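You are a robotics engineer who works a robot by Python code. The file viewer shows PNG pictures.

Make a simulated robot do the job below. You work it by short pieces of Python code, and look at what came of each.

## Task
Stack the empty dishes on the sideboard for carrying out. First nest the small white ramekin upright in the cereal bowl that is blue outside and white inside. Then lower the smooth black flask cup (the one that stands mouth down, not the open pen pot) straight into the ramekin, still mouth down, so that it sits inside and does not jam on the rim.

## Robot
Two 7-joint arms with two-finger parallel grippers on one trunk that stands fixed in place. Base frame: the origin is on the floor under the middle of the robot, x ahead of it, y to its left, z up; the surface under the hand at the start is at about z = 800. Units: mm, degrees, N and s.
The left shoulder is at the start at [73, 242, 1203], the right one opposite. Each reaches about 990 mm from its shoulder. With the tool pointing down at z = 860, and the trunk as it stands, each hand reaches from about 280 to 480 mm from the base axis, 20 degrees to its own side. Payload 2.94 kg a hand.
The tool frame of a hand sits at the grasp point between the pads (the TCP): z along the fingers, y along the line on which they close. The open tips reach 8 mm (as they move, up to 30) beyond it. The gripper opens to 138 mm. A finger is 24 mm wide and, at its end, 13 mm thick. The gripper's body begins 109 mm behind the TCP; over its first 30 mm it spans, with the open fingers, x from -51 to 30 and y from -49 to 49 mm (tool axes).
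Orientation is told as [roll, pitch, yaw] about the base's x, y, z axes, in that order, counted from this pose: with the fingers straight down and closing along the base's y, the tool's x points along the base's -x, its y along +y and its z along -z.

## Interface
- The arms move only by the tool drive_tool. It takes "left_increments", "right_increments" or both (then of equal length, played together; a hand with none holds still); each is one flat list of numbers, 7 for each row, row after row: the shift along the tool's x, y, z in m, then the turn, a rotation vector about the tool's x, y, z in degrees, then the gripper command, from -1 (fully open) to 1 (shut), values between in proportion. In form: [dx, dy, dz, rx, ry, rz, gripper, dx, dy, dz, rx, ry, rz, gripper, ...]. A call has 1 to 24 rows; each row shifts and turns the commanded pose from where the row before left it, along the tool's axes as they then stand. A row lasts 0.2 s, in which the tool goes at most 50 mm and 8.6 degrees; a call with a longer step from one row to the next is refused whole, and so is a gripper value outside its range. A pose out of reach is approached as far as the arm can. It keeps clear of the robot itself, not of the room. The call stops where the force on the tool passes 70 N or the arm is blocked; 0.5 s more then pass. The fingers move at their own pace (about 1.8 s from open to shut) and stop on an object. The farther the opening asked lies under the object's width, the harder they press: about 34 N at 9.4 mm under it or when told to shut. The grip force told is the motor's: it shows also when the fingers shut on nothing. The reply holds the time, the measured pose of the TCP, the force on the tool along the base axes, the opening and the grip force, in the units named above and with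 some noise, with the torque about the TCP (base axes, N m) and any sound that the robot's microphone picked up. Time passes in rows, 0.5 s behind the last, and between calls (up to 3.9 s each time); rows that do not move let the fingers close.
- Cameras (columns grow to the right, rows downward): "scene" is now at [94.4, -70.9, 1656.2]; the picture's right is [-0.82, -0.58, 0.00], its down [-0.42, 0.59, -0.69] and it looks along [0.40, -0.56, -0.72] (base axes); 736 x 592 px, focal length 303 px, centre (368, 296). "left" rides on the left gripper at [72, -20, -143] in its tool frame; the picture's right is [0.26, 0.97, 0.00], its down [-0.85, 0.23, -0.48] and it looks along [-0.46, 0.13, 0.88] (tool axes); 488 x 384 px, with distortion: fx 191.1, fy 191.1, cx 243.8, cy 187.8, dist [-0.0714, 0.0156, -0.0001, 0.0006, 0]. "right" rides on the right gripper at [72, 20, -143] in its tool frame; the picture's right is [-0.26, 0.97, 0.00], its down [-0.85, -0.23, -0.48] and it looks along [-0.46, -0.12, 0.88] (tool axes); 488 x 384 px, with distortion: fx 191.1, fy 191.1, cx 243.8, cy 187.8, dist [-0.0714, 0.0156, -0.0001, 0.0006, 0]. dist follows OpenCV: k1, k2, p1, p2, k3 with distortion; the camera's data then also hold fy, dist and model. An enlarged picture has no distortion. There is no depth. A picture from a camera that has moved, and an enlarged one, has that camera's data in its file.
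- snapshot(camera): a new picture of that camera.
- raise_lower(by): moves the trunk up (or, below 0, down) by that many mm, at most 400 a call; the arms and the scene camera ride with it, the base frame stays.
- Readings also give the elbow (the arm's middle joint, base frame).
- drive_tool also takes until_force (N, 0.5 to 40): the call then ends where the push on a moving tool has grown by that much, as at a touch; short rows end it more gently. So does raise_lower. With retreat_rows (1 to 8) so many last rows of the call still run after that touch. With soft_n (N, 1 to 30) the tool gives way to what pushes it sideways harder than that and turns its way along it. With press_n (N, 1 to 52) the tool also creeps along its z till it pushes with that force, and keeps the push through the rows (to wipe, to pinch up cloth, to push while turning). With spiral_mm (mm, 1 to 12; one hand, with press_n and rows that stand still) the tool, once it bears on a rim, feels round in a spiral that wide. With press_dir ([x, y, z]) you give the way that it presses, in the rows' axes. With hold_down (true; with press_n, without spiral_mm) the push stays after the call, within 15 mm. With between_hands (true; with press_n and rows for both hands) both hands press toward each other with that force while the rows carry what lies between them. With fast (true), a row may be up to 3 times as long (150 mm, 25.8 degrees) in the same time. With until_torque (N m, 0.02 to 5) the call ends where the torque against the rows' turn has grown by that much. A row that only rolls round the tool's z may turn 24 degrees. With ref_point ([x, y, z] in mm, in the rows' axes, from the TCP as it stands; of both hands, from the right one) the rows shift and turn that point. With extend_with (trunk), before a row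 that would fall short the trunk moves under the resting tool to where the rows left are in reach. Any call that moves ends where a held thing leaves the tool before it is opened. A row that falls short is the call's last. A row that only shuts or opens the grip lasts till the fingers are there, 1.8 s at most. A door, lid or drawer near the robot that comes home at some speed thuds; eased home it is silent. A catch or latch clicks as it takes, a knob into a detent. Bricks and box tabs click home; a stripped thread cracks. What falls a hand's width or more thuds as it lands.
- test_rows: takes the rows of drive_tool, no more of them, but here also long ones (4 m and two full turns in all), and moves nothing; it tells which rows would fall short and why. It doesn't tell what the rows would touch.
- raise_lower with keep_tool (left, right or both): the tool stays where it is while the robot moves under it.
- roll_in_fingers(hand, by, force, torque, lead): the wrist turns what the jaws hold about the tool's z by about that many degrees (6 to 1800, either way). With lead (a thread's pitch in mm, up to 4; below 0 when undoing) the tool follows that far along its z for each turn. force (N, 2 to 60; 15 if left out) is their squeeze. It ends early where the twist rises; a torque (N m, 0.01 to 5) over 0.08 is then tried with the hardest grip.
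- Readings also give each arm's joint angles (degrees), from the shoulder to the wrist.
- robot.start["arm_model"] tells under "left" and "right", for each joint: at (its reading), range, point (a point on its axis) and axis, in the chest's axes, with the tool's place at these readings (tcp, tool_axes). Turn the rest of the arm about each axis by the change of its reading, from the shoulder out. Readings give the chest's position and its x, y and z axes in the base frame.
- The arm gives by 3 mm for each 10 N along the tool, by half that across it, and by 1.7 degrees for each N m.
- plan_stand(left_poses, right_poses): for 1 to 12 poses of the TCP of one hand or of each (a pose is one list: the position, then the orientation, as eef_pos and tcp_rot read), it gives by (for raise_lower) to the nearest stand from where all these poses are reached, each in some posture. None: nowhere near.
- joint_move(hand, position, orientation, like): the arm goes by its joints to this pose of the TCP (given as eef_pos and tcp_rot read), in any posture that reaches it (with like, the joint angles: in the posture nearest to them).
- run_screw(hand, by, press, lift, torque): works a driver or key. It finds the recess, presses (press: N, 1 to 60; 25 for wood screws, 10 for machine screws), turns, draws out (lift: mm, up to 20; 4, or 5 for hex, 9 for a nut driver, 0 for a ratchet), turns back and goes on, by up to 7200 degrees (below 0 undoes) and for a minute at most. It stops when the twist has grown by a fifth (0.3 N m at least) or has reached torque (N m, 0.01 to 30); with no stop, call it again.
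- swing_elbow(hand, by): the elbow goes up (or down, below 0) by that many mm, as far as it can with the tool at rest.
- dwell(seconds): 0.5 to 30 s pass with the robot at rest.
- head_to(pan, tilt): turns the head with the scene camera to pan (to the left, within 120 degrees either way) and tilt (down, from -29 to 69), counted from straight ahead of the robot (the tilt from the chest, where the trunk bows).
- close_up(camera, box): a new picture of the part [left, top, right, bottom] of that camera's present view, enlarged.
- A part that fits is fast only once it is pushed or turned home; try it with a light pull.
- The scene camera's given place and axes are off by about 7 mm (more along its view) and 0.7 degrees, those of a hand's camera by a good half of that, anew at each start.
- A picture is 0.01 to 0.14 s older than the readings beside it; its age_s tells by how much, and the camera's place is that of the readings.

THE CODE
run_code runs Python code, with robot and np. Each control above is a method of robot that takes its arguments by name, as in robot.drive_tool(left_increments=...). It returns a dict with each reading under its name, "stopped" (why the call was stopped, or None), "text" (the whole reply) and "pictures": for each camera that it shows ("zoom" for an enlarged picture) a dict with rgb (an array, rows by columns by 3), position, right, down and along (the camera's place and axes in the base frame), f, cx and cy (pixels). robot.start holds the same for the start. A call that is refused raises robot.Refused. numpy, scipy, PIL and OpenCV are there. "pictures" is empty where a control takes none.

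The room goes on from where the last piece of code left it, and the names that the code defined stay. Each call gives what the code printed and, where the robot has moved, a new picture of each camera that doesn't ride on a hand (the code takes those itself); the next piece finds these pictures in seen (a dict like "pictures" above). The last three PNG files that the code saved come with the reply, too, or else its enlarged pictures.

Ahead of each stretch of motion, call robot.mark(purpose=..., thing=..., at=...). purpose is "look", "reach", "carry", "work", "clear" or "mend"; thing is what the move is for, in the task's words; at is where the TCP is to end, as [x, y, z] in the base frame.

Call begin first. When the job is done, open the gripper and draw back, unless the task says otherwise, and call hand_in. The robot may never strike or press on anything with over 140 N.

Request:
begin()

```text
The code runs in /workdir/runs/start0.
t: 0.0
left_eef_pos: [501.8, -90.3, 1093.5]
left_tcp_rot: [0.0, 0.1, -0.1]
left_force: [0.1, 0.5, -0.3]
left_ft_torque: [-0.01, 0.01, -0.02]
left_grip_width: 138.0
left_grasp_force: 0.0
left_joint angles: [91.6, 20.8, -47.5, 100.7, 92.7, -115.1, 97.8]
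left_elbow: [448.0, 230.8, 1198.8]
right_eef_pos: [440.0, -548.3, 1170.6]
right_tcp_rot: [0.0, -0.1, 0.0]
right_force: [-0.7, 0.0, 0.8]
right_ft_torque: [0.03, 0.01, 0.0]
right_grip_width: 137.9
right_grasp_force: 0.0
right_joint angles: [40.4, 104.9, -8.9, 105.3, 112.9, -109.9, 25.7]
right_elbow: [112.1, -602.1, 1297.6]
trunk travel left (down, up): [-356.0, 379.0]
chest position: [29.4, 0.8, 1184.6]
chest axes: [[0.9966, 0.0, -0.0819], [0.0, 1.0, 0.0004], [0.0819, -0.0004, 0.9966]]
head pan, tilt: [-54.7, 46.2]
at 0 s; pictures: scene
```

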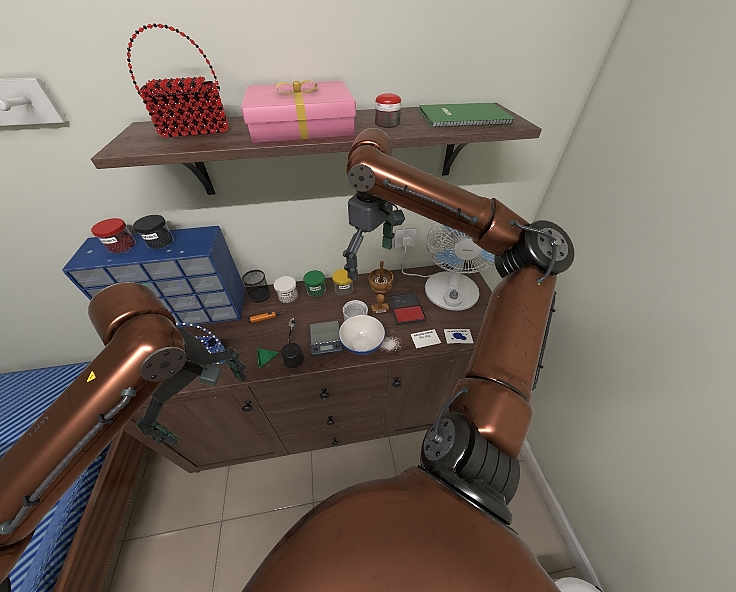

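```python
import json
print({k:(v if k not in('pictures','text') else None) for k,v in robot.start.items()})
p=robot.start['pictures']['scene']; print({k:v for k,v in p.items() if k!='rgb'})
from PIL import Image
z1=robot.close_up(camera='scene',box=[240,250,440,400]); print(z1['text'])
z2=robot.close_up(camera='scene',box=[320,285,410,365])
z3=robot.close_up(camera='scene',box=[255,315,335,380])
for z in (z1,z2,z3): print({k:(v if k!='rgb' else v.shape) for k,v in z['pictures']['zoom'].items()})
```

```text
{'stopped': None, 'text': None, 't': 0.0, 'left_eef_pos': [501.8, -90.3, 1093.5], 'left_tcp_rot': [0.0, 0.1, -0.1], 'left_force': [0.1, 0.5, -0.3], 'left_ft_torque': [-0.01, 0.01, -0.02], 'left_grip_width': 138.0, 'left_grasp_force': 0.0, 'left_joint angles': [91.6, 20.8, -47.5, 100.7, 92.7, -115.1, 97.8], 'left_elbow': [448.0, 230.8, 1198.8], 'right_eef_pos': [440.0, -548.3, 1170.6], 'right_tcp_rot': [0.0, -0.1, 0.0], 'right_force': [-0.7, 0.0, 0.8], 'right_ft_torque': [0.03, 0.01, 0.0], 'right_grip_width': 137.9, 'right_grasp_force': 0.0, 'right_joint angles': [40.4, 104.9, -8.9, 105.3, 112.9, -109.9, 25.7], 'right_elbow': [112.1, -602.1, 1297.6], 'trunk travel left (down, up)': [-356.0, 379.0], 'chest position': [29.4, 0.8, 1184.6], 'chest axes': [[0.9966, 0.0, -0.0819], [0.0, 1.0, 0.0004], [0.0819, -0.0004, 0.9966]], 'head pan, tilt': [-54.7, 46.2], 'pictures': None, 'arm_model': {'left': {'at': [91.6, 20.85, -47.54, 100.69, 92.74, -115.09, 97.82], 'range': [[-66.0, 170.0], [-23.0, 147.0], [-147.0, 147.0], [2.0, 144.0], [-164.0, 164.0], [-115.0, 115.0], [-172.0, 172.0]], 'point': [[19.6, 175.4, 0.0], [41.5, 242.8, 21.5], [153.5, 248.7, 26.6], [415.8, 233.9, 52.2], [429.7, 131.0, 101.8], [457.3, -88.7, 204.1], [461.8, -88.8, 149.3]], 'axis': [[0.0001, -0.9555, -0.2951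], [-0.0281, -0.295, 0.9551], [-0.9976, -0.0527, -0.0457], [0.0638, -0.4264, -0.9023], [0.1575, 0.8971, -0.4128], [-0.9874, 0.136, -0.0811], [-0.0818, 0.0004, 0.9967]], 'slides': [False, False, False, False, False, False, False], 'tcp': [478.3, -88.8, -52.0], 'tool_axes': [[-0.9967, 0.0, -0.0818], [0.0, 1.0, -0.0004], [0.0818, -0.0004, -0.9967]]}, 'right': {'at': [40.38, 104.92, -8.93, 105.33, 112.94, -109.94, 25.74], 'range': [[-66.0, 170.0], [-23.0, 147.0], [-147.0, 147.0], [2.0, 144.0], [-164.0, 164.0], [-115.0, 115.0], [-172.0, 172.0]], 'point': [[19.6, -174.4, 0.2], [33.8, -246.8, 5.2], [36.6, -355.0, 35.2], [70.3, -602.4, 120.9], [168.5, -585.3, 178.4], [388.6, -548.1, 276.8], [393.1, -548.2, 222.0]], 'axis': [[-0.0001, -0.9552, 0.2959], [-0.7616, -0.1917, -0.6191], [0.0255, -0.9634, 0.2669], [-0.5214, 0.215, 0.8258], [0.8158, 0.4092, 0.4086], [0.4335, -0.9004, 0.0361], [0.0816, -0.0007, -0.9967]], 'slides': [False, False, False, False, False, False, False], 'tcp': [409.6, -548.3, 20.7], 'tool_axes': [[-0.9967, -0.0007, -0.0816], [-0.0007, 1.0, -0.0008], [0.0816, -0.0007, -0.9967]]}}}
{'position': array([  94.4,  -70.9, 1656.2]), 'right': array([-0.8161, -0.5779,  0.    ]), 'down': array([-0.4172,  0.5893, -0.6919]), 'along': array([ 0.3998, -0.5647, -0.722 ]), 'f': 302.9, 'cx': 368.0, 'cy': 296.0, 'age_s': 0.038}
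3.68 times; it has an f, cx and cy of its own
{'position': array([  94.4,  -70.9, 1656.2]), 'right': array([-0.8161, -0.5779,  0.    ]), 'down': array([-0.4172,  0.5893, -0.6919]), 'along': array([ 0.3998, -0.5647, -0.722 ]), 'f': 1114.7, 'cx': 471.0, 'cy': 189.3, 'age_s': 0.038, 'rgb': (592, 736, 3)}
{'position': array([  94.4,  -70.9, 1656.2]), 'right': array([-0.8161, -0.5779,  0.    ]), 'down': array([-0.4172,  0.5893, -0.6919]), 'along': array([ 0.3998, -0.5647, -0.722 ]), 'f': 2241.4, 'cx': 390.2, 'cy': 81.4, 'age_s': 0.038, 'rgb': (592, 736, 3)}
{'position': array([  94.4,  -70.9, 1656.2]), 'right': array([-0.8161, -0.5779,  0.    ]), 'down': array([-0.4172,  0.5893, -0.6919]), 'along': array([ 0.3998, -0.5647, -0.722 ]), 'f': 2758.7, 'cx': 1032.9, 'cy': -173.0, 'age_s': 0.038, 'rgb': (592, 736, 3)}
at 0 s; pictures: 002_zoom.png, 003_zoom.png, 004_zoom.png
```

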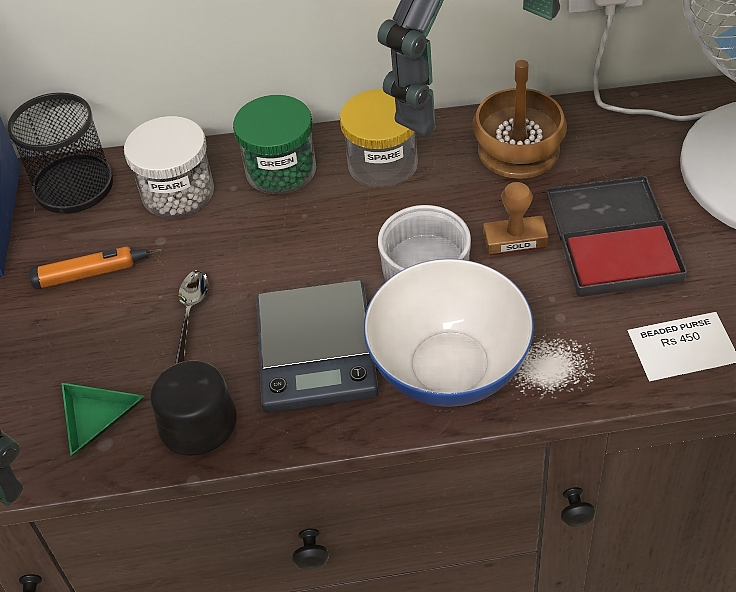

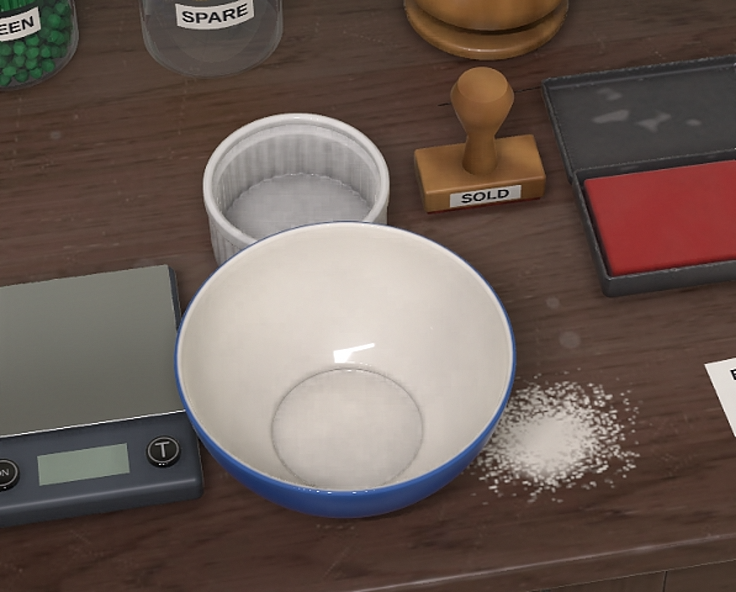

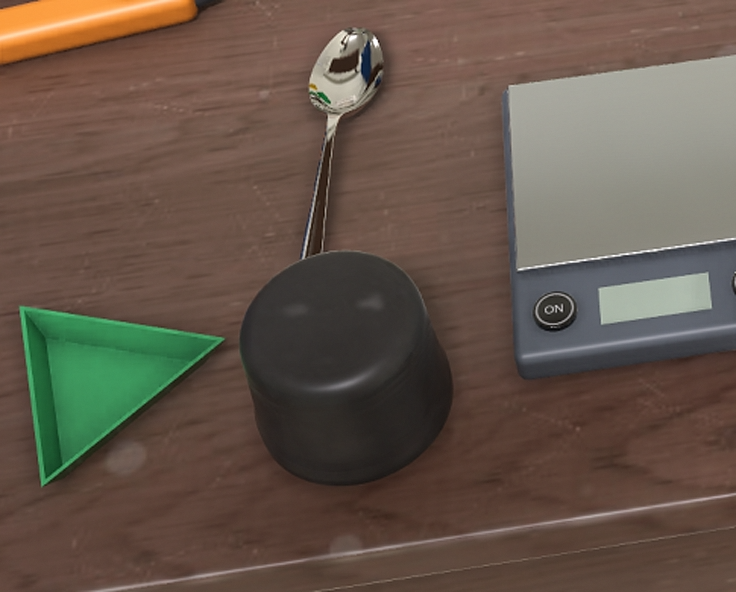

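```python
import cv2
from scipy.spatial.transform import Rotation as Rot
S0=robot.start['pictures']['scene']
Z2=z2['pictures']['zoom'];Z3=z3['pictures']['zoom'];Z1=z1['pictures']['zoom']
r=robot.snapshot(camera='right');R0=r['pictures']['right']
l=robot.snapshot(camera='left');L0=l['pictures']['left']
print({k:v for k,v in R0.items() if k!='rgb'})
def up(im,name,s=2): Image.fromarray(im).resize((im.shape[1]*s,im.shape[0]*s),Image.LANCZOS).save(name)
up(R0['rgb'],'r0.png');up(L0['rgb'],'l0.png')
def ray(P,u,v):
    if 'dist' in P and P['dist'] is not None:
        K=np.array([[P['f'],0,P['cx']],[0,P.get('fy',P['f']),P['cy']],[0,0,1]])
        x,y=cv2.undistortPoints(np.array([[[u,v]]],float),K,np.array(P['dist'],float))[0,0]
    else: x,y=(u-P['cx'])/P['f'],(v-P['cy'])/P['f']
    d=P['along']+x*P['right']+y*P['down'];return d/np.linalg.norm(d)
def onz(P,u,v,z):
    d=ray(P,u,v);return P['position']+d*(z-P['position'][2])/d[2]
print(onz(Z2,347,428,805),onz(Z2,346,357,870),onz(Z2,296,185,845),onz(Z3,333,325,850),onz(Z3,355,400,800))
```

```text
{'position': array([ 368.8, -528.7, 1313.1]), 'right': array([0.2618, 0.9652, 0.0019]), 'down': array([ 0.8488, -0.2312,  0.4756]), 'along': array([ 0.4594, -0.1229, -0.8797]), 'f': 191.1, 'cx': 243.8, 'cy': 187.8, 'fy': 191.1, 'dist': array([-0.0714,  0.0156, -0.0001,  0.0006,  0.    ]), 'model': 'radial', 'age_s': 0.031}
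[ 454.8185873  -545.72312491  805.        ] [ 449.5645504  -539.30707974  870.        ] [ 540.69537091 -623.01914675  845.        ] [ 600.39158127 -367.62244341  850.        ] [ 602.44225462 -367.89071655  800.        ]
at 0 s; pictures: r0.png, l0.png
```

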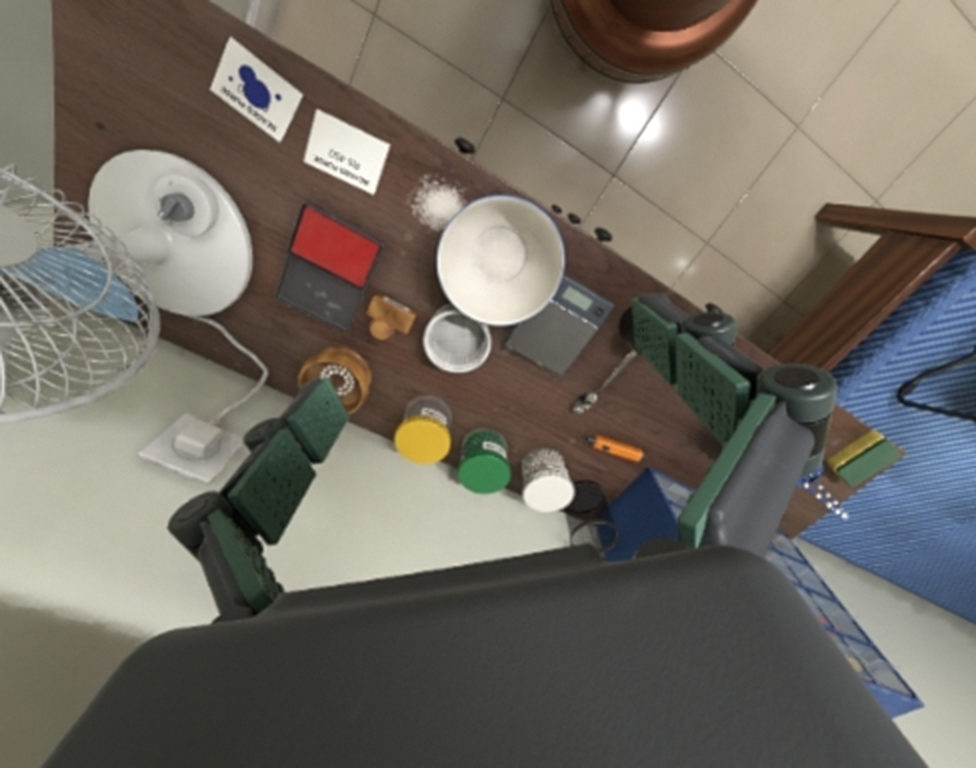

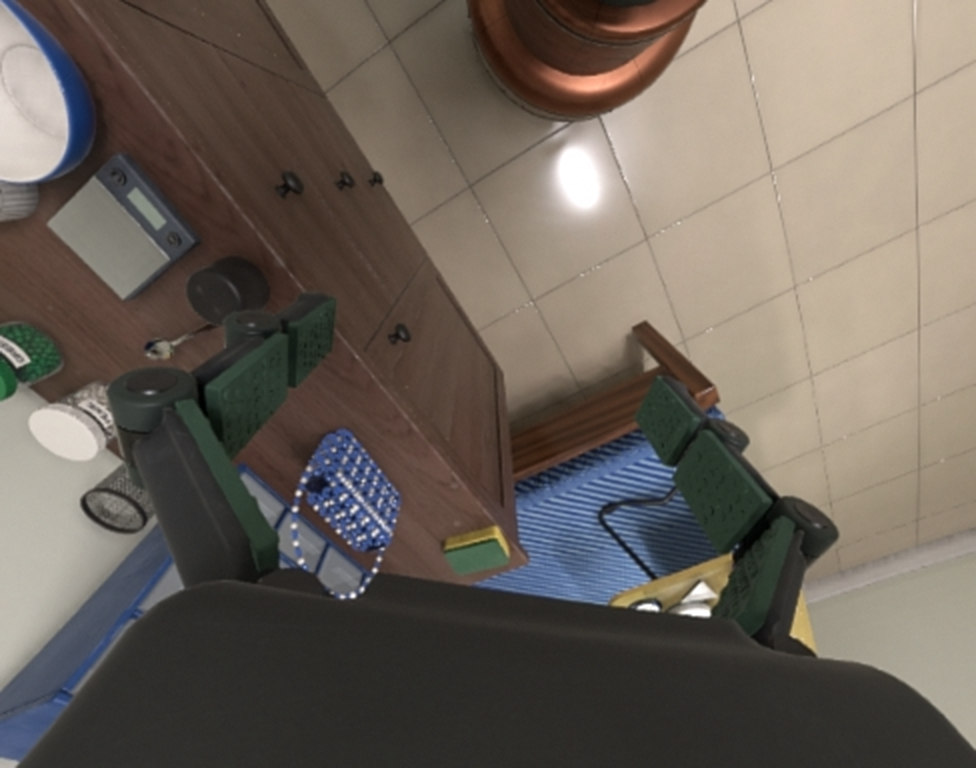

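```python
RZ=robot.close_up(camera='right',box=[195,90,315,195])['pictures']['zoom']
LZ=robot.close_up(camera='left',box=[15,65,155,185])['pictures']['zoom']
LZ2=robot.close_up(camera='left',box=[80,115,150,175])['pictures']['zoom']
for z in (RZ,LZ,LZ2): print({k:(v if k!='rgb' else v.shape) for k,v in z.items()})
```

```text
{'position': array([ 368.8, -528.7, 1313.1]), 'right': array([0.2618, 0.9652, 0.0019]), 'down': array([ 0.8488, -0.2312,  0.4756]), 'along': array([ 0.4594, -0.1229, -0.8797]), 'f': 682.9, 'cx': 202.6, 'cy': 359.2, 'age_s': 0.031, 'rgb': (385, 488, 3)}
{'position': array([ 431.7, -109.5, 1236.3]), 'right': array([-2.627e-01,  9.649e-01, -7.000e-04]), 'down': array([0.8491, 0.2314, 0.4749]), 'along': array([ 0.4583,  0.1242, -0.8801]), 'f': 561.8, 'cx': 743.8, 'cy': 393.6, 'age_s': 0.019, 'rgb': (385, 488, 3)}
{'position': array([ 431.7, -109.5, 1236.3]), 'right': array([-2.627e-01,  9.649e-01, -7.000e-04]), 'down': array([0.8491, 0.2314, 0.4749]), 'along': array([ 0.4583,  0.1242, -0.8801]), 'f': 1148.0, 'cx': 1052.7, 'cy': 463.3, 'age_s': 0.019, 'rgb': (385, 488, 3)}
at 0 s; pictures: 007_zoom.png, 008_zoom.png, 009_zoom.png
```

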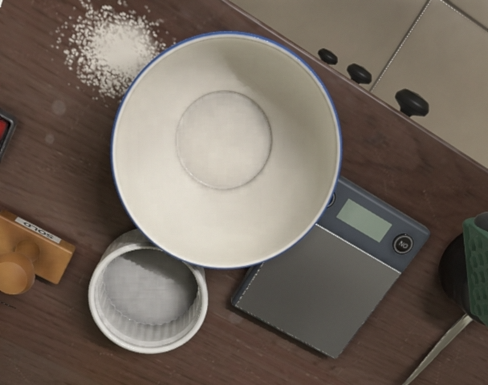

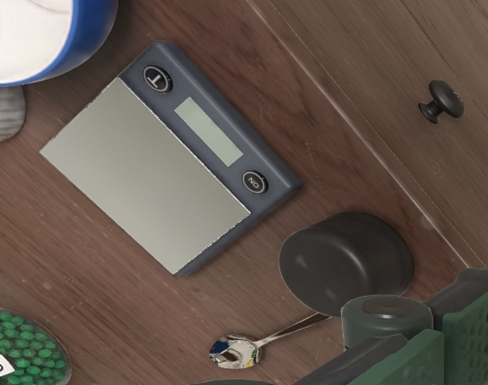

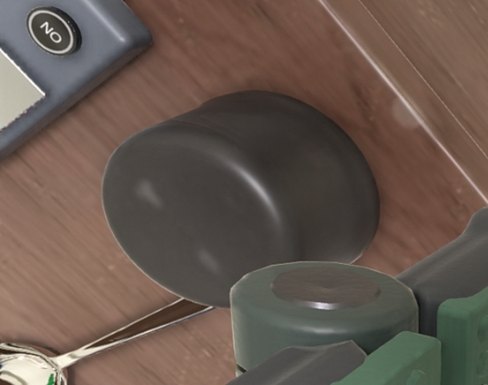

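```python
from scipy.optimize import least_squares
def proj(P,X):
    X=np.atleast_2d(X)-P['position']
    x=X@P['right']/(X@P['along']);y=X@P['down']/(X@P['along'])
    if P.get('dist') is not None:
        k1,k2,p1,p2,k3=P['dist'];r2=x*x+y*y;s=1+k1*r2+k2*r2*r2+k3*r2**3
        x,y=x*s+2*p1*x*y+p2*(r2+2*x*x),y*s+p1*(r2+2*y*y)+2*p2*x*y
    return np.c_[P['cx']+P['f']*x,P['cy']+P.get('fy',P['f'])*y]
def tri(obs):
    A=np.zeros((3,3));b=np.zeros(3)
    for P,u,v in obs:
        d=ray(P,u,v);M=np.eye(3)-np.outer(d,d);A+=M;b+=M@P['position']
    X=np.linalg.solve(A,b)
    return X.round(1),[round(float(np.linalg.norm(np.cross(X-P['position'],ray(P,u,v)))),1) for P,u,v in obs]
print('ON',tri([(Z3,555,311),(RZ,403,243),(LZ,254,182)]))
print('T',tri([(Z2,163,451),(LZ,155,78)]))
print('plate corner',tri([(Z3,510,86),(RZ,335,357),(LZ,175,275)]))
print('plate corner2',tri([(Z2,168,266),(RZ,236,306),(LZ,40,151)]))
print('bowl floor',tri([(Z2,347,428),(RZ,224,140)]))
print('bowl rim',tri([(Z2,346,357),(RZ,226,150)]))
print('ram rim',tri([(Z2,296,183),(RZ,148,297)]))
print('cup top',tri([(Z3,333,322),(LZ2,190,215)]))
print('salt',tri([(Z2,553,437),(RZ,112,48)]))
print('spot',tri([(Z2,570,340),(RZ,58,107)]))
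print('spot2',tri([(Z3,345,547),(LZ2,405,115)]))
up(RZ['rgb'],'a.png',3);up(Z2['rgb'],'b.png',2);up(LZ2['rgb'],'c.png',2)
```

```text
ON (array([ 570.2, -428.4,  815.8]), [9.2, 3.3, 7.1])
T (array([ 526.3, -496.6,  794.1]), [5.5, 5.5])
plate corner (array([ 654.9, -494.8,  816.4]), [10.1, 2.7, 9.3])
plate corner2 (array([ 585.5, -562.9,  818.7]), [10.4, 3.8, 7.7])
bowl floor (array([ 457.8, -540. ,  811.9]), [6.1, 6.1])
bowl rim (array([ 454.7, -538.7,  868.7]), [4.7, 4.7])
ram rim (array([ 544.2, -619.7,  850.6]), [5.4, 5.4])
cup top (array([ 628.5, -384.2,  815.9]), [5.3, 5.3])
salt (array([ 382.7, -600.1,  794.3]), [4.8, 4.8])
spot (array([ 407.6, -651.1,  794.2]), [6.6, 6.6])
spot2 (array([ 598. , -343.7,  741.7]), [3.1, 3.1])
at 0 s; pictures: a.png, b.png, c.png
```

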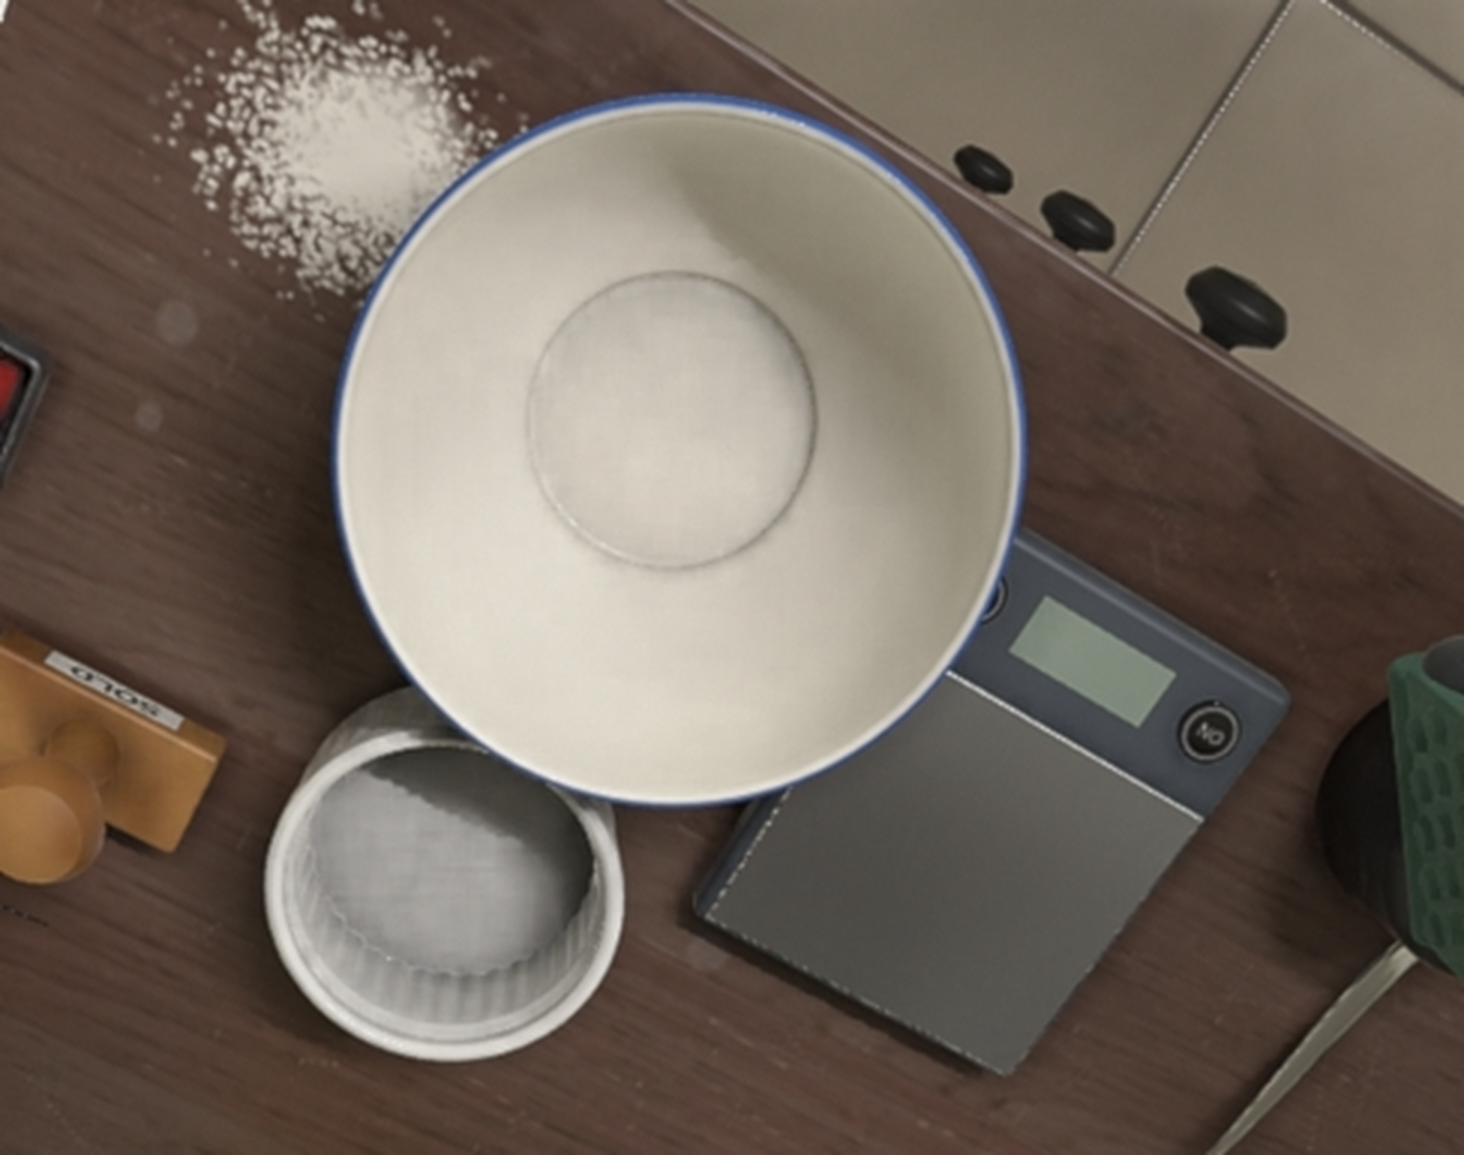

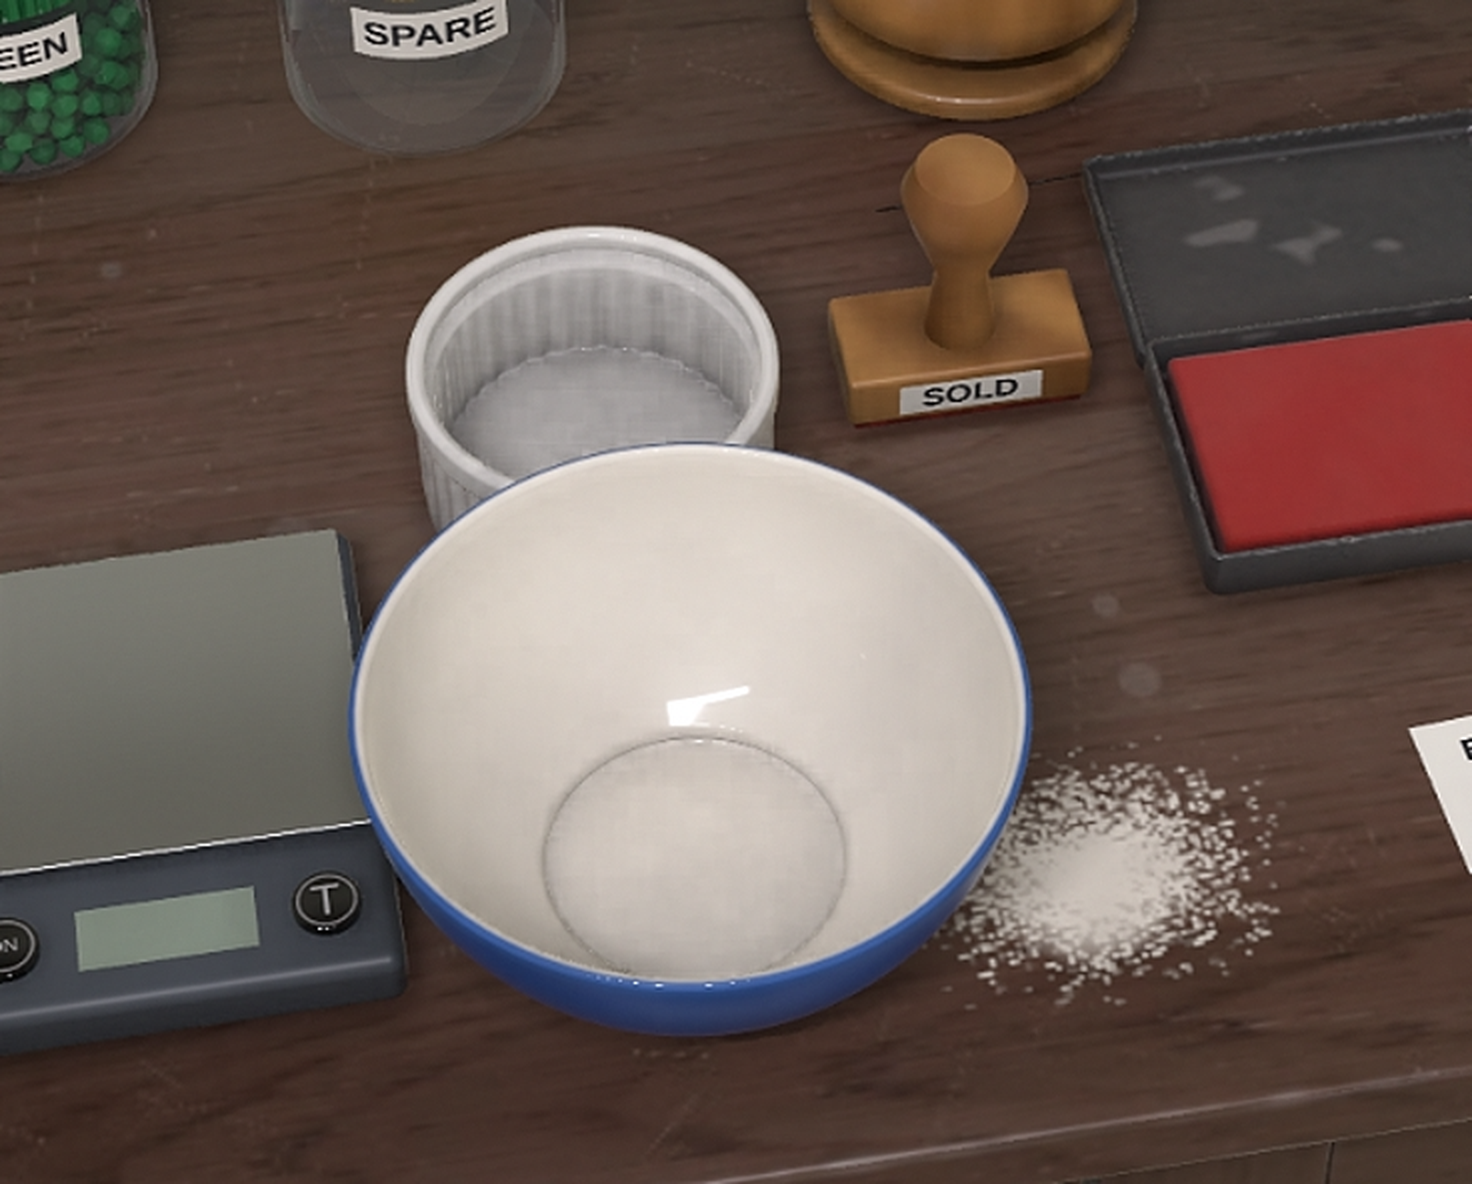

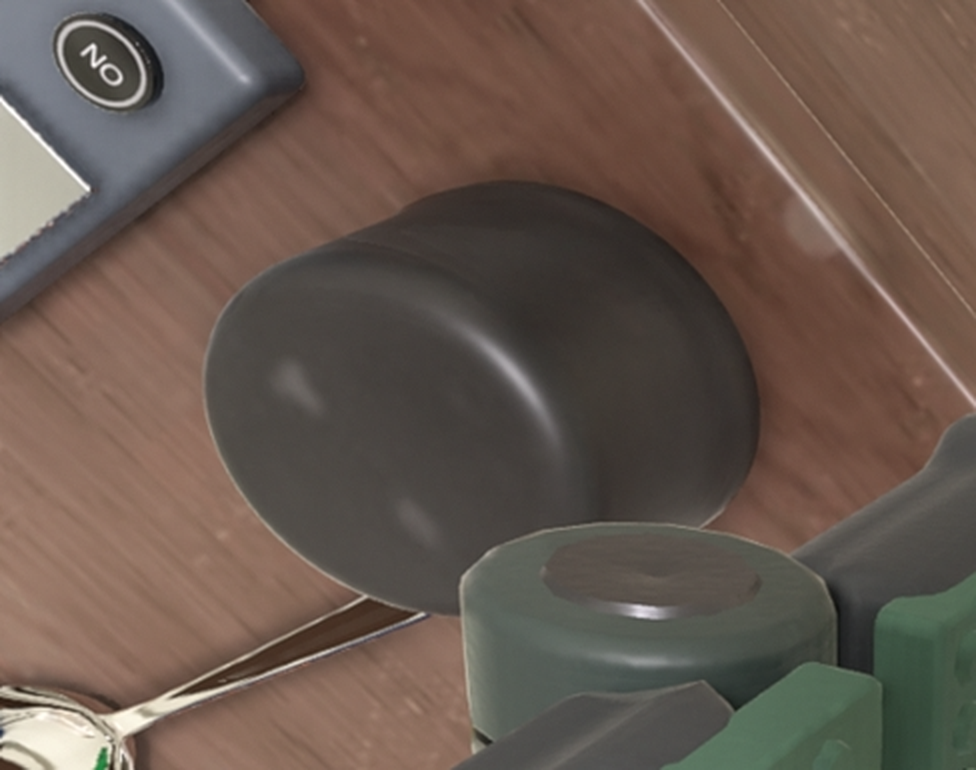

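```python
def circ(c,r,n=180,a0=0,a1=360):
    a=np.radians(np.linspace(a0,a1,n,endpoint=False));return np.c_[c[0]+r*np.cos(a),c[1]+r*np.sin(a),np.full(n,c[2])]
def fitc(P,pts,z,s=1):
    X=np.array([onz(P,(u+.5)/s-.5,(v+.5)/s-.5,z) for u,v in pts])
    f=lambda p:np.hypot(X[:,0]-p[0],X[:,1]-p[1])-p[2]
    o=least_squares(f,[X[:,0].mean(),X[:,1].mean(),40],loss='soft_l1',f_scale=.3)
    return o.x.round(1),np.abs(o.fun).mean().round(2)
def draw(P,cs,name,s=2):
    im=np.array(Image.fromarray(P['rgb']).resize((P['rgb'].shape[1]*s,P['rgb'].shape[0]*s),Image.LANCZOS))
    for c in cs:
        for u,v in proj(P,circ(c[:3],c[3],90)):
            if abs(u)<5000 and abs(v)<5000: cv2.circle(im,(int(round((u+.5)*s-.5)),int(round((v+.5)*s-.5))),1,(255,0,0),-1)
    Image.fromarray(im).save(name)
ro_s=[(406,375),(420,315),(480,254),(593,226),(700,250),(765,315),(779,365),(415,420)]
ri_s=[(426,375),(440,320),(500,266),(593,245),(690,266),(745,320),(758,365),(745,415),(450,435),(500,473)]
ro_r=[(265,885),(285,970),(350,1035),(450,1061),(550,1030),(610,960),(624,900),(300,795),(370,738)]
ri_r=[(286,885),(305,960),(370,1020),(450,1040),(540,1012),(590,950),(603,900),(320,800),(420,746)]
bo_s=[(350,720),(400,575),(530,473),(690,441),(860,473),(985,580),(1032,715)]
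bo_r=[(332,460),(390,260),(520,135),(690,93),(860,145),(980,275),(1026,460),(970,650),(830,775),(680,808),(520,770),(390,650)]
bf_r=[(528,420),(570,315),(675,271),(780,318),(817,420),(775,525),(672,570),(570,525)]
bf_s=[(544,860),(590,772),(695,736),(800,770),(846,855),(810,940),(590,950)]
for z in (840,845,850):
    print(z,'ram out',fitc(Z2,ro_s,z,2),fitc(RZ,ro_r,z,3),'in',fitc(Z2,ri_s,z,2),fitc(RZ,ri_r,z,3))
for z in (865,870,875,880): print(z,'bowl',fitc(Z2,bo_s,z,2),fitc(RZ,bo_r,z,3))
for z in (800,805,810): print(z,'bowlfloor',fitc(Z2,bf_s,z,2),fitc(RZ,bf_r,z,3))
rf_s=[(455,425),(490,380),(540,357),(595,348),(660,355),(715,385),(740,410)]
rf_r=[(310,850),(325,905),(370,950),(450,975),(530,955),(580,905),(594,865)]
for z in (800,805,810): print(z,'ramfloor',fitc(Z2,rf_s,z,2),fitc(RZ,rf_r,z,3))
cb_s=[(262,440),(290,474),(335,485),(390,473),(435,436),(453,390),(447,358)]
cb_l=[(410,207),(460,185),(520,181),(600,200),(680,255),(740,335),(760,415),(745,480)]
ct_s=[(240,345),(255,295),(295,263),(345,250),(395,265),(422,300)]
ct_l=[(340,240),(270,268),(220,320),(205,390),(225,470),(280,545),(360,595),(440,614)]
for z in(795,800,805): print(z,'cupbot',fitc(Z3,cb_s,z),fitc(LZ2,cb_l,z,2))
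for z in(840,845,850,855): print(z,'cuptop',fitc(Z3,ct_s,z),fitc(LZ2,ct_l,z,2))
```

```text
840 ram out (array([ 545.2, -628.3,   45.2]), np.float64(0.26)) (array([ 556.4, -621.7,   45. ]), np.float64(0.4)) in (array([ 544.6, -627.7,   40. ]), np.float64(0.21)) (array([ 555.5, -621.2,   39.7]), np.float64(0.25))
845 ram out (array([ 542.5, -624.9,   44.9]), np.float64(0.26)) (array([ 554.4, -620.7,   44.5]), np.float64(0.4)) in (array([ 541.8, -624.3,   39.7]), np.float64(0.21)) (array([ 553.5, -620.2,   39.2]), np.float64(0.25))
850 ram out (array([ 539.7, -621.4,   44.6]), np.float64(0.25)) (array([ 552.4, -619.7,   44.1]), np.float64(0.39)) in (array([ 539.1, -620.9,   39.5]), np.float64(0.21)) (array([ 551.6, -619.2,   38.8]), np.float64(0.24))
865 bowl (array([ 454.4, -545.2,   74.6]), np.float64(0.32)) (array([ 465.9, -538.3,   74.6]), np.float64(0.42))
870 bowl (array([ 452.2, -542.2,   74.1]), np.float64(0.32)) (array([ 464.8, -538.2,   73.8]), np.float64(0.42))
875 bowl (array([ 449.9, -539.2,   73.7]), np.float64(0.32)) (array([ 463.7, -538.1,   72.9]), np.float64(0.41))
880 bowl (array([ 447.6, -536.2,   73.2]), np.float64(0.31)) (array([ 462.7, -538. ,   72.1]), np.float64(0.41))
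800 bowlfloor (array([ 456.6, -548.4,   34.7]), np.float64(0.09)) (array([ 466.7, -538.2,   35.1]), np.float64(0.13))
805 bowlfloor (array([ 454.5, -545.6,   34.5]), np.float64(0.09)) (array([ 465.8, -538.1,   34.8]), np.float64(0.13))
810 bowlfloor (array([ 452.4, -542.8,   34.3]), np.float64(0.09)) (array([ 464.8, -538. ,   34.5]), np.float64(0.13))
800 ramfloor (array([ 545.4, -629.8,   39. ]), np.float64(0.28)) (array([ 557.1, -622.6,   38.6]), np.float64(0.24))
805 ramfloor (array([ 542.8, -626.5,   38.7]), np.float64(0.28)) (array([ 555.2, -621.7,   38.2]), np.float64(0.24))
810 ramfloor (array([ 540.1, -623.3,   38.5]), np.float64(0.27)) (array([ 553.4, -620.7,   37.8]), np.float64(0.24))
795 cupbot (array([ 605.8, -370. ,   35. ]), np.float64(0.18)) (array([ 621.9, -366.3,   36. ]), np.float64(0.2))
800 cupbot (array([ 602.8, -368.3,   34.8]), np.float64(0.18)) (array([ 619.7, -363.4,   35.5]), np.float64(0.2))
805 cupbot (array([ 599.9, -366.5,   34.6]), np.float64(0.18)) (array([ 617.6, -360.5,   35.1]), np.float64(0.19))
840 cuptop (array([ 607. , -371. ,   31.6]), np.float64(0.2)) (array([ 623.9, -368.6,   32.9]), np.float64(0.79))
845 cuptop (array([ 603.9, -369.1,   31.4]), np.float64(0.2)) (array([ 621.4, -365.3,   32.5]), np.float64(0.78))
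850 cuptop (array([ 600.8, -367.3,   31.2]), np.float64(0.2)) (array([ 619. , -362.1,   32.1]), np.float64(0.77))
855 cuptop (array([ 597.6, -365.5,   31. ]), np.float64(0.2)) (array([ 616.6, -358.8,   31.7]), np.float64(0.76))
at 0 s; pictures: none, as the robot has not moved
```

```python
print('stamp knob',tri([(Z2,482,84),(RZ,11,277)]), 'stamp corner',tri([(Z2,415,150),(RZ,57,283)]))
print('yellow lid',tri([(Z1,378,117),(R0,211,220)]),'green lid',tri([(Z1,273,120),(R0,242,236)]))
b1=onz(Z1,110,147,800);b2=onz(Z1,700,78,800);f1=onz(Z1,20,512,800);f2=onz(Z1,720,402,800)
print('back',b1,b2,'front',f1,f2)
t=(f1-f2);t/=np.linalg.norm(t);n=np.array([t[1],-t[0],0]);print(t,n,'front',f1@n,f2@n,'back',b1@n,b2@n)
wall=b1@n+10
def onplane(P,u,v,n,d):
    r=ray(P,u,v);return P['position']+r*(d-P['position']@n)/(r@n)
sb=onplane(S0,133,123,n,wall);print('shelf back',sb,sb@t)
for uv in [(91,158),(541,129)]:
    q=onz(S0,*uv,sb[2]);print(q,q@n,q@t)
for uv in [(212,194),(445,175)]:
    q=onplane(S0,*uv,n,wall);print('bracket',q,q@t)
for nm,q in dict(ram=[554,-621,0],bowl=[465,-538,0],cup=[617,-363,0],hand=[440,-548,0]).items(): print(nm,np.dot(q,n).round(),np.dot(q,t).round())
for yaw in(-43,137):
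    print(yaw,robot.plan_stand(right_poses=[[554,-621,855,0,0,yaw],[554,-621,950,0,0,yaw],[465,-538,860,0,0,yaw],[617,-363,860,0,0,yaw]])['text'])
G=robot.close_up(camera='scene',box=[310,180,430,290])['pictures']['zoom']
G2=robot.close_up(camera='scene',box=[120,320,260,460])['pictures']['zoom']
```

```text
stamp knob (array([ 494.2, -700.8,  878.6]), [6.6, 6.6]) stamp corner (array([ 525.3, -690.3,  821.7]), [6.4, 6.4])
yellow lid (array([ 662.5, -703.7,  885.5]), [3.8, 3.8]) green lid (array([ 740.5, -634.4,  890.3]), [1.9, 1.9])
back [ 931.1373058  -563.03572507  800.        ] [  453.44690839 -1044.26420012   800.        ] front [ 659.94890299 -219.6984988   800.        ] [ 232.64469946 -653.72517322  800.        ]
[ 7.01566623e-01  7.12603868e-01 -1.86655994e-16] [ 0.71260387 -0.70156662  0.        ] front 624.4152750922683 624.4152750922683 back 1058.539118445974 1055.748929660652
shelf back [1082.93859064 -423.10007314 1402.05557376] 458.2508214377659
[ 929.22857868 -261.26911226 1402.05557376] 845.4695685628423 465.7343761200206
[ 216.57707508 -981.16320505 1402.05557376] 842.6850181213312 -547.2374481180996
bracket [ 998.38938507 -508.97943079 1196.01161158] 337.73595830979986
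bracket [  465.61373603 -1050.13685741  1195.43356833] -421.67253031301055
ram 830.0 -54.0
bowl 709.0 -57.0
cup 694.0 174.0
hand 698.0 -82.0
-43 by: -100.0
137 by: -100.0
at 0 s; pictures: scene, 012_zoom.png, 013_zoom.png
```

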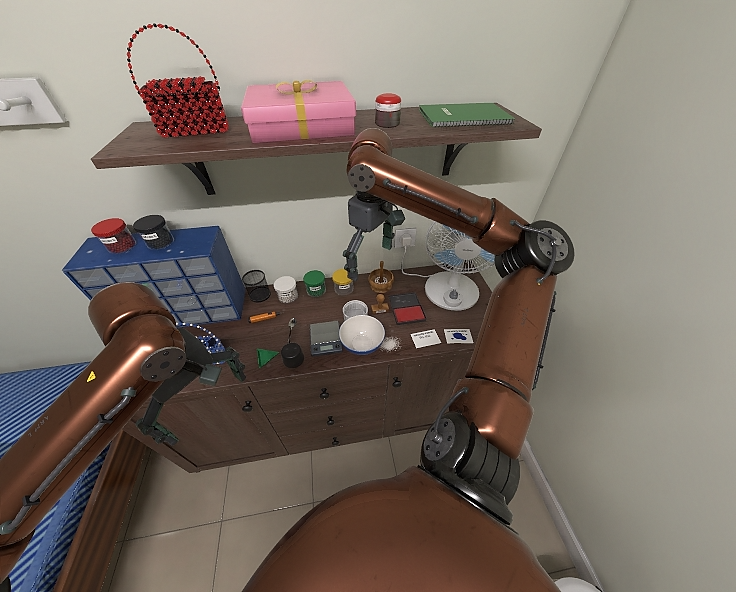

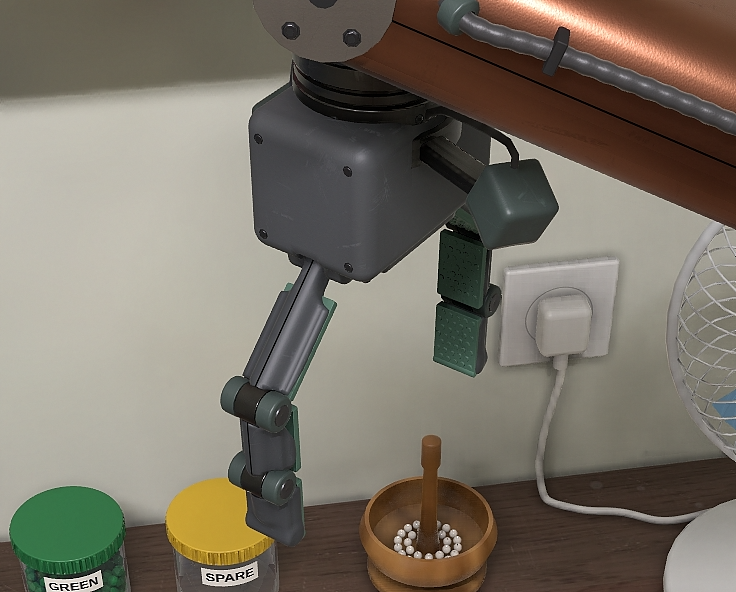

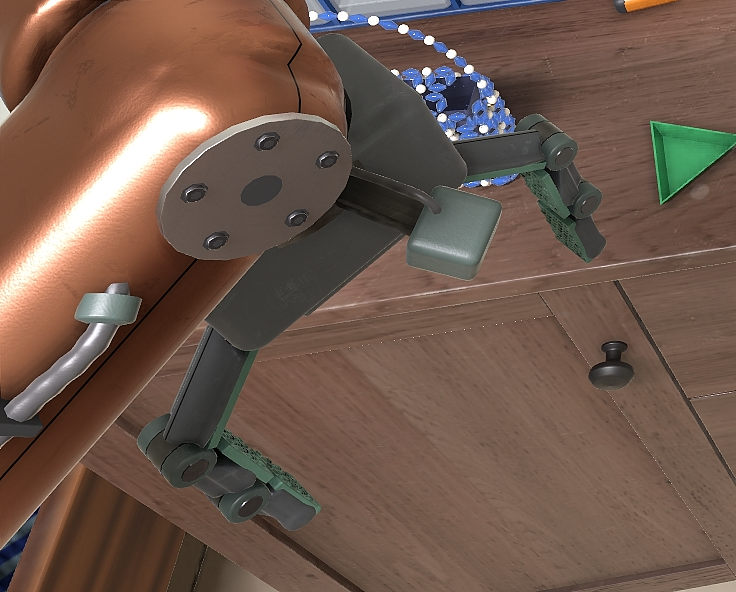

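```python
F1=robot.close_up(camera='right',box=[300,130,430,240])['pictures']['zoom']
F2=robot.close_up(camera='right',box=[75,180,195,280])['pictures']['zoom']
up(F1['rgb'],'a.png',2);up(F2['rgb'],'b.png',2)
R_0=np.diag([-1.,1,-1])
def Rm(rpy): return Rot.from_euler('xyz',rpy,degrees=True).as_matrix()@R_0
def totool(P,pos,rot):
    R=Rm(rot);Q=dict(P);Q['position']=R.T@(P['position']-np.array(pos))
    for k in('right','down','along'):Q[k]=R.T@P[k]
    return Q
```

```text
at 0 s; pictures: a.png, b.png
```

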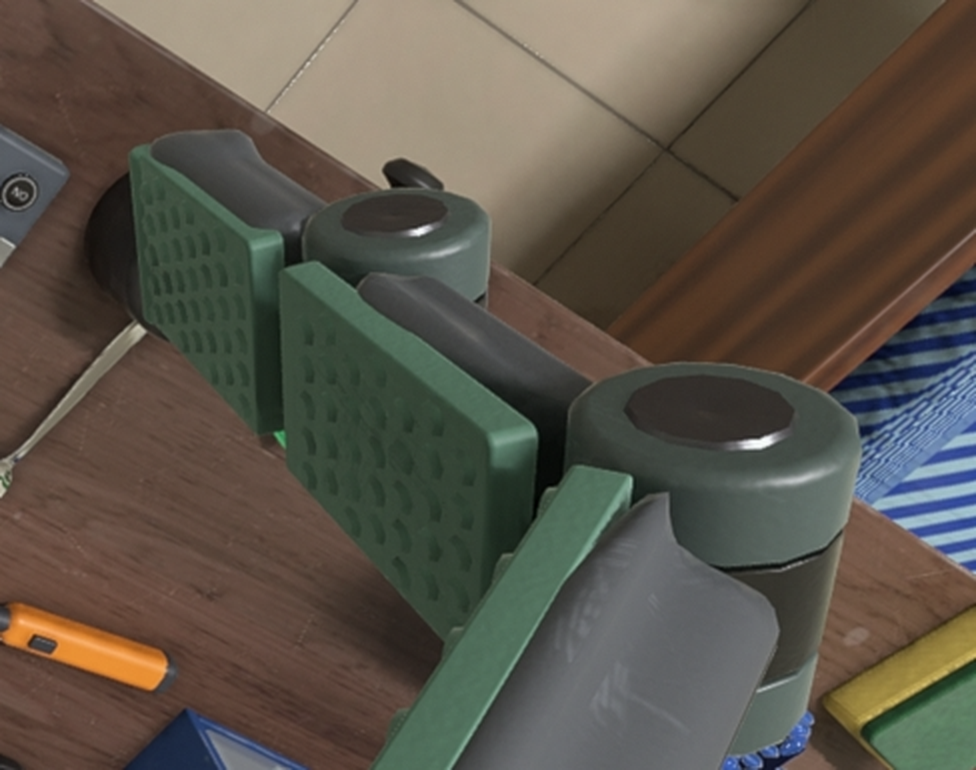

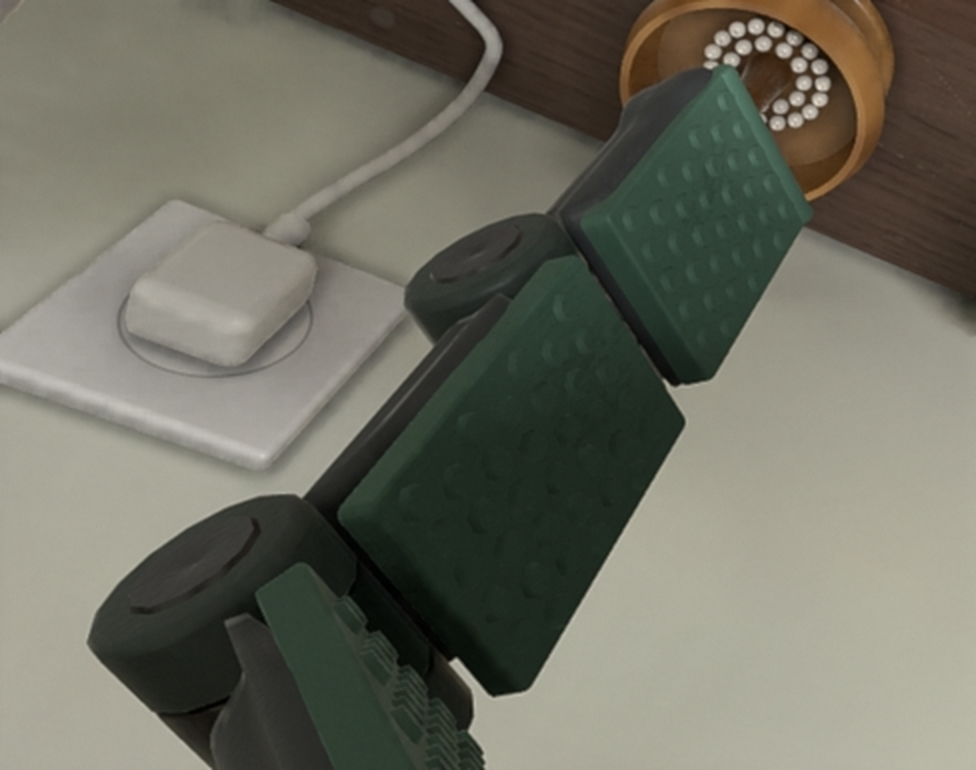

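```python
T1=totool(F1,[440.0,-548.3,1170.6],[0,-.1,0]);T2=totool(F2,[440.0,-548.3,1170.6],[0,-.1,0])
print(T1['position'])
ex,ey,ez=np.eye(3)
def s2(u,v,s=2): return (u+.5)/s-.5,(v+.5)/s-.5
for uv in [(130,152),(143,320),(248,240),(256,433),(280,270),(490,440)]: print('+y pad',uv,onplane(T1,*s2(*uv),ey,69).round(1))
for uv in [(735,68),(812,215),(605,215),(714,378),(583,258),(685,420)]: print('-y pad',uv,onplane(T2,*s2(*uv),ey,-69).round(1))
for uv in [(130,152),(240,131),(265,163),(248,240)]: print('+y side',uv,onplane(T1,*s2(*uv),ex,11).round(1))
for uv in [(394,214),(490,232),(303,235),(710,405),(860,440),(567,420)]: print('+y knuckle',uv,onplane(T1,*s2(*uv),ex,14).round(1))
for uv in [(475,250),(405,295),(195,565),(90,635)]: print('-y knuckle',uv,onplane(T2,*s2(*uv),ex,14).round(1))
TG=totool(G,[440.0,-548.3,1170.6],[0,-.1,0])
for uv in [(433,360),(475,376),(437,302),(478,313)]: print('scene -y pad',uv,onplane(TG,*uv,ey,-69).round(1))
```

```text
[  70.95118226   19.6        -142.62405034]
+y pad (130, 152) [ 5.5 69.  22.5]
+y pad (143, 320) [-20.8  69.   23.7]
+y pad (248, 240) [  7.4  69.  -15.6]
+y pad (256, 433) [-17.5  69.  -15.2]
+y pad (280, 270) [  7.1  69.  -23.3]
+y pad (490, 440) [  8.   69.  -59.6]
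-y pad (735, 68) [ 12.1 -69.    3.8]
-y pad (812, 215) [ -9.8 -69.    3.4]
-y pad (605, 215) [ 13.6 -69.  -29.2]
-y pad (714, 378) [ -9.  -69.  -28.2]
-y pad (583, 258) [ 12.6 -69.  -35. ]
-y pad (685, 420) [ -8.4 -69.  -35.3]
+y side (130, 152) [11.  64.8  8.5]
+y side (240, 131) [11.  77.2  6.4]
+y side (265, 163) [11.  75.4 -4.8]
+y side (248, 240) [ 11.   66.2 -22.7]
+y knuckle (394, 214) [ 14.   76.5 -30.6]
+y knuckle (490, 232) [ 14.   80.7 -38.3]
+y knuckle (303, 235) [ 14.   68.3 -30.4]
+y knuckle (710, 405) [ 14.   77.6 -68.8]
+y knuckle (860, 440) [ 14.   81.7 -75.4]
+y knuckle (567, 420) [ 14.   69.6 -67.1]
-y knuckle (475, 250) [ 14.  -82.3 -30.8]
-y knuckle (405, 295) [ 14.  -86.3 -36.6]
-y knuckle (195, 565) [ 14.  -81.9 -70.1]
-y knuckle (90, 635) [ 14.  -86.2 -75.4]
scene -y pad (433, 360) [  4.1 -69.   -0.7]
scene -y pad (475, 376) [ 28.2 -69.   -1.7]
scene -y pad (437, 302) [  4.9 -69.  -34.9]
scene -y pad (478, 313) [ 27.6 -69.  -38. ]
at 0 s; pictures: none, as the robot has not moved
```

```python
from scipy.spatial.transform import Slerp
from scipy.interpolate import CubicSpline
ST={}
def upd(r):
    for k,v in r.items():
        if k not in('pictures','text'): ST[k]=v
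    return r
def brief(r):
    upd(r);print({k:r.get(k) for k in('t','stopped','right_eef_pos','right_tcp_rot','right_force','right_ft_torque','right_grip_width','right_grasp_force','right_joint angles','right_elbow')})
def gcmd(w): return float(np.clip(1-w/69,-1,1))
def rows_from(poses,p0=None,R0_=None):
    p=np.array(ST['right_eef_pos'],float) if p0 is None else np.array(p0,float);R=Rm(ST['right_tcp_rot']) if R0_ is None else R0_
    out=[]
    for q,Rq,g in poses:
        out+=list(R.T@(np.array(q)-p)/1000)+list(Rot.from_matrix(R.T@Rq).as_rotvec(degrees=True))+[g]
        p,R=np.array(q,float),Rq
    return [float(x) for x in out]
def bez(cp,s):
    cp=np.array(cp,float)
    while len(cp)>1: cp=cp[:-1]*(1-s)+cp[1:]*s
    return cp[0]
def path(cps,rpy,g,n):
    cp=[ST['right_eef_pos']]+list(cps)
    D=np.array([bez(cp,s) for s in np.linspace(0,1,400)]);L=np.r_[0,np.cumsum(np.linalg.norm(np.diff(D,axis=0),axis=1))]
    sl=Slerp([0,1],Rot.from_matrix([Rm(ST['right_tcp_rot']),Rm(rpy)]))
    out=[]
    for i in range(1,n+1):
        s=i/n;s=s*s*(3-2*s)
        out.append((np.array([np.interp(s*L[-1],L,D[:,k]) for k in range(3)]),sl(s).as_matrix(),g))
    return out
upd(robot.start)
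V=[dict(full=R0,zoom=RZ,pos=ST['right_eef_pos'],rot=ST['right_tcp_rot'])]
V[0]['wide']=robot.close_up(camera='right',box=[130,50,330,210])['pictures']['zoom']
robot.mark(purpose='reach',thing='small white ramekin',at=[554,-621,855])
brief(robot.raise_lower(by=-120))
V.append(dict(full=robot.snapshot(camera='right')['pictures']['right'],wide=robot.close_up(camera='right',box=[120,50,360,240])['pictures']['zoom'],zoom=robot.close_up(camera='right',box=[180,90,330,215])['pictures']['zoom'],pos=ST['right_eef_pos'],rot=ST['right_tcp_rot']))
ps=path([[500,-586,990],[554,-621,990],[554,-621,935]],[0,0,-68],gcmd(106),14)
print(robot.test_rows(right_increments=rows_from(ps+[([554,-621,850],Rm([0,0,-68]),0),([554,-621,940],Rm([0,0,-68]),0),([465,-538,940],Rm([0,0,-68]),0),([465,-538,860],Rm([0,0,-68]),0),([465,-538,940],Rm([0,0,-68]),0),([617,-363,940],Rm([0,0,-68]),0),([617,-363,860],Rm([0,0,-68]),0)]))['text'])
```

```text
{'t': 2.1, 'stopped': None, 'right_eef_pos': [439.7, -549.6, 1051.9], 'right_tcp_rot': [0.0, 0.2, 0.2], 'right_force': [-0.7, 0.1, -0.4], 'right_ft_torque': [0.02, 0.01, 0.0], 'right_grip_width': 137.9, 'right_grasp_force': 0.1, 'right_joint angles': [43.7, 125.4, -20.6, 109.2, 125.5, -93.8, 16.8], 'right_elbow': [84.4, -562.4, 1268.1]}
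every row is in reach
at 2 s; pictures: scene, 017_zoom.png, 020_zoom.png, 021_zoom.png
```

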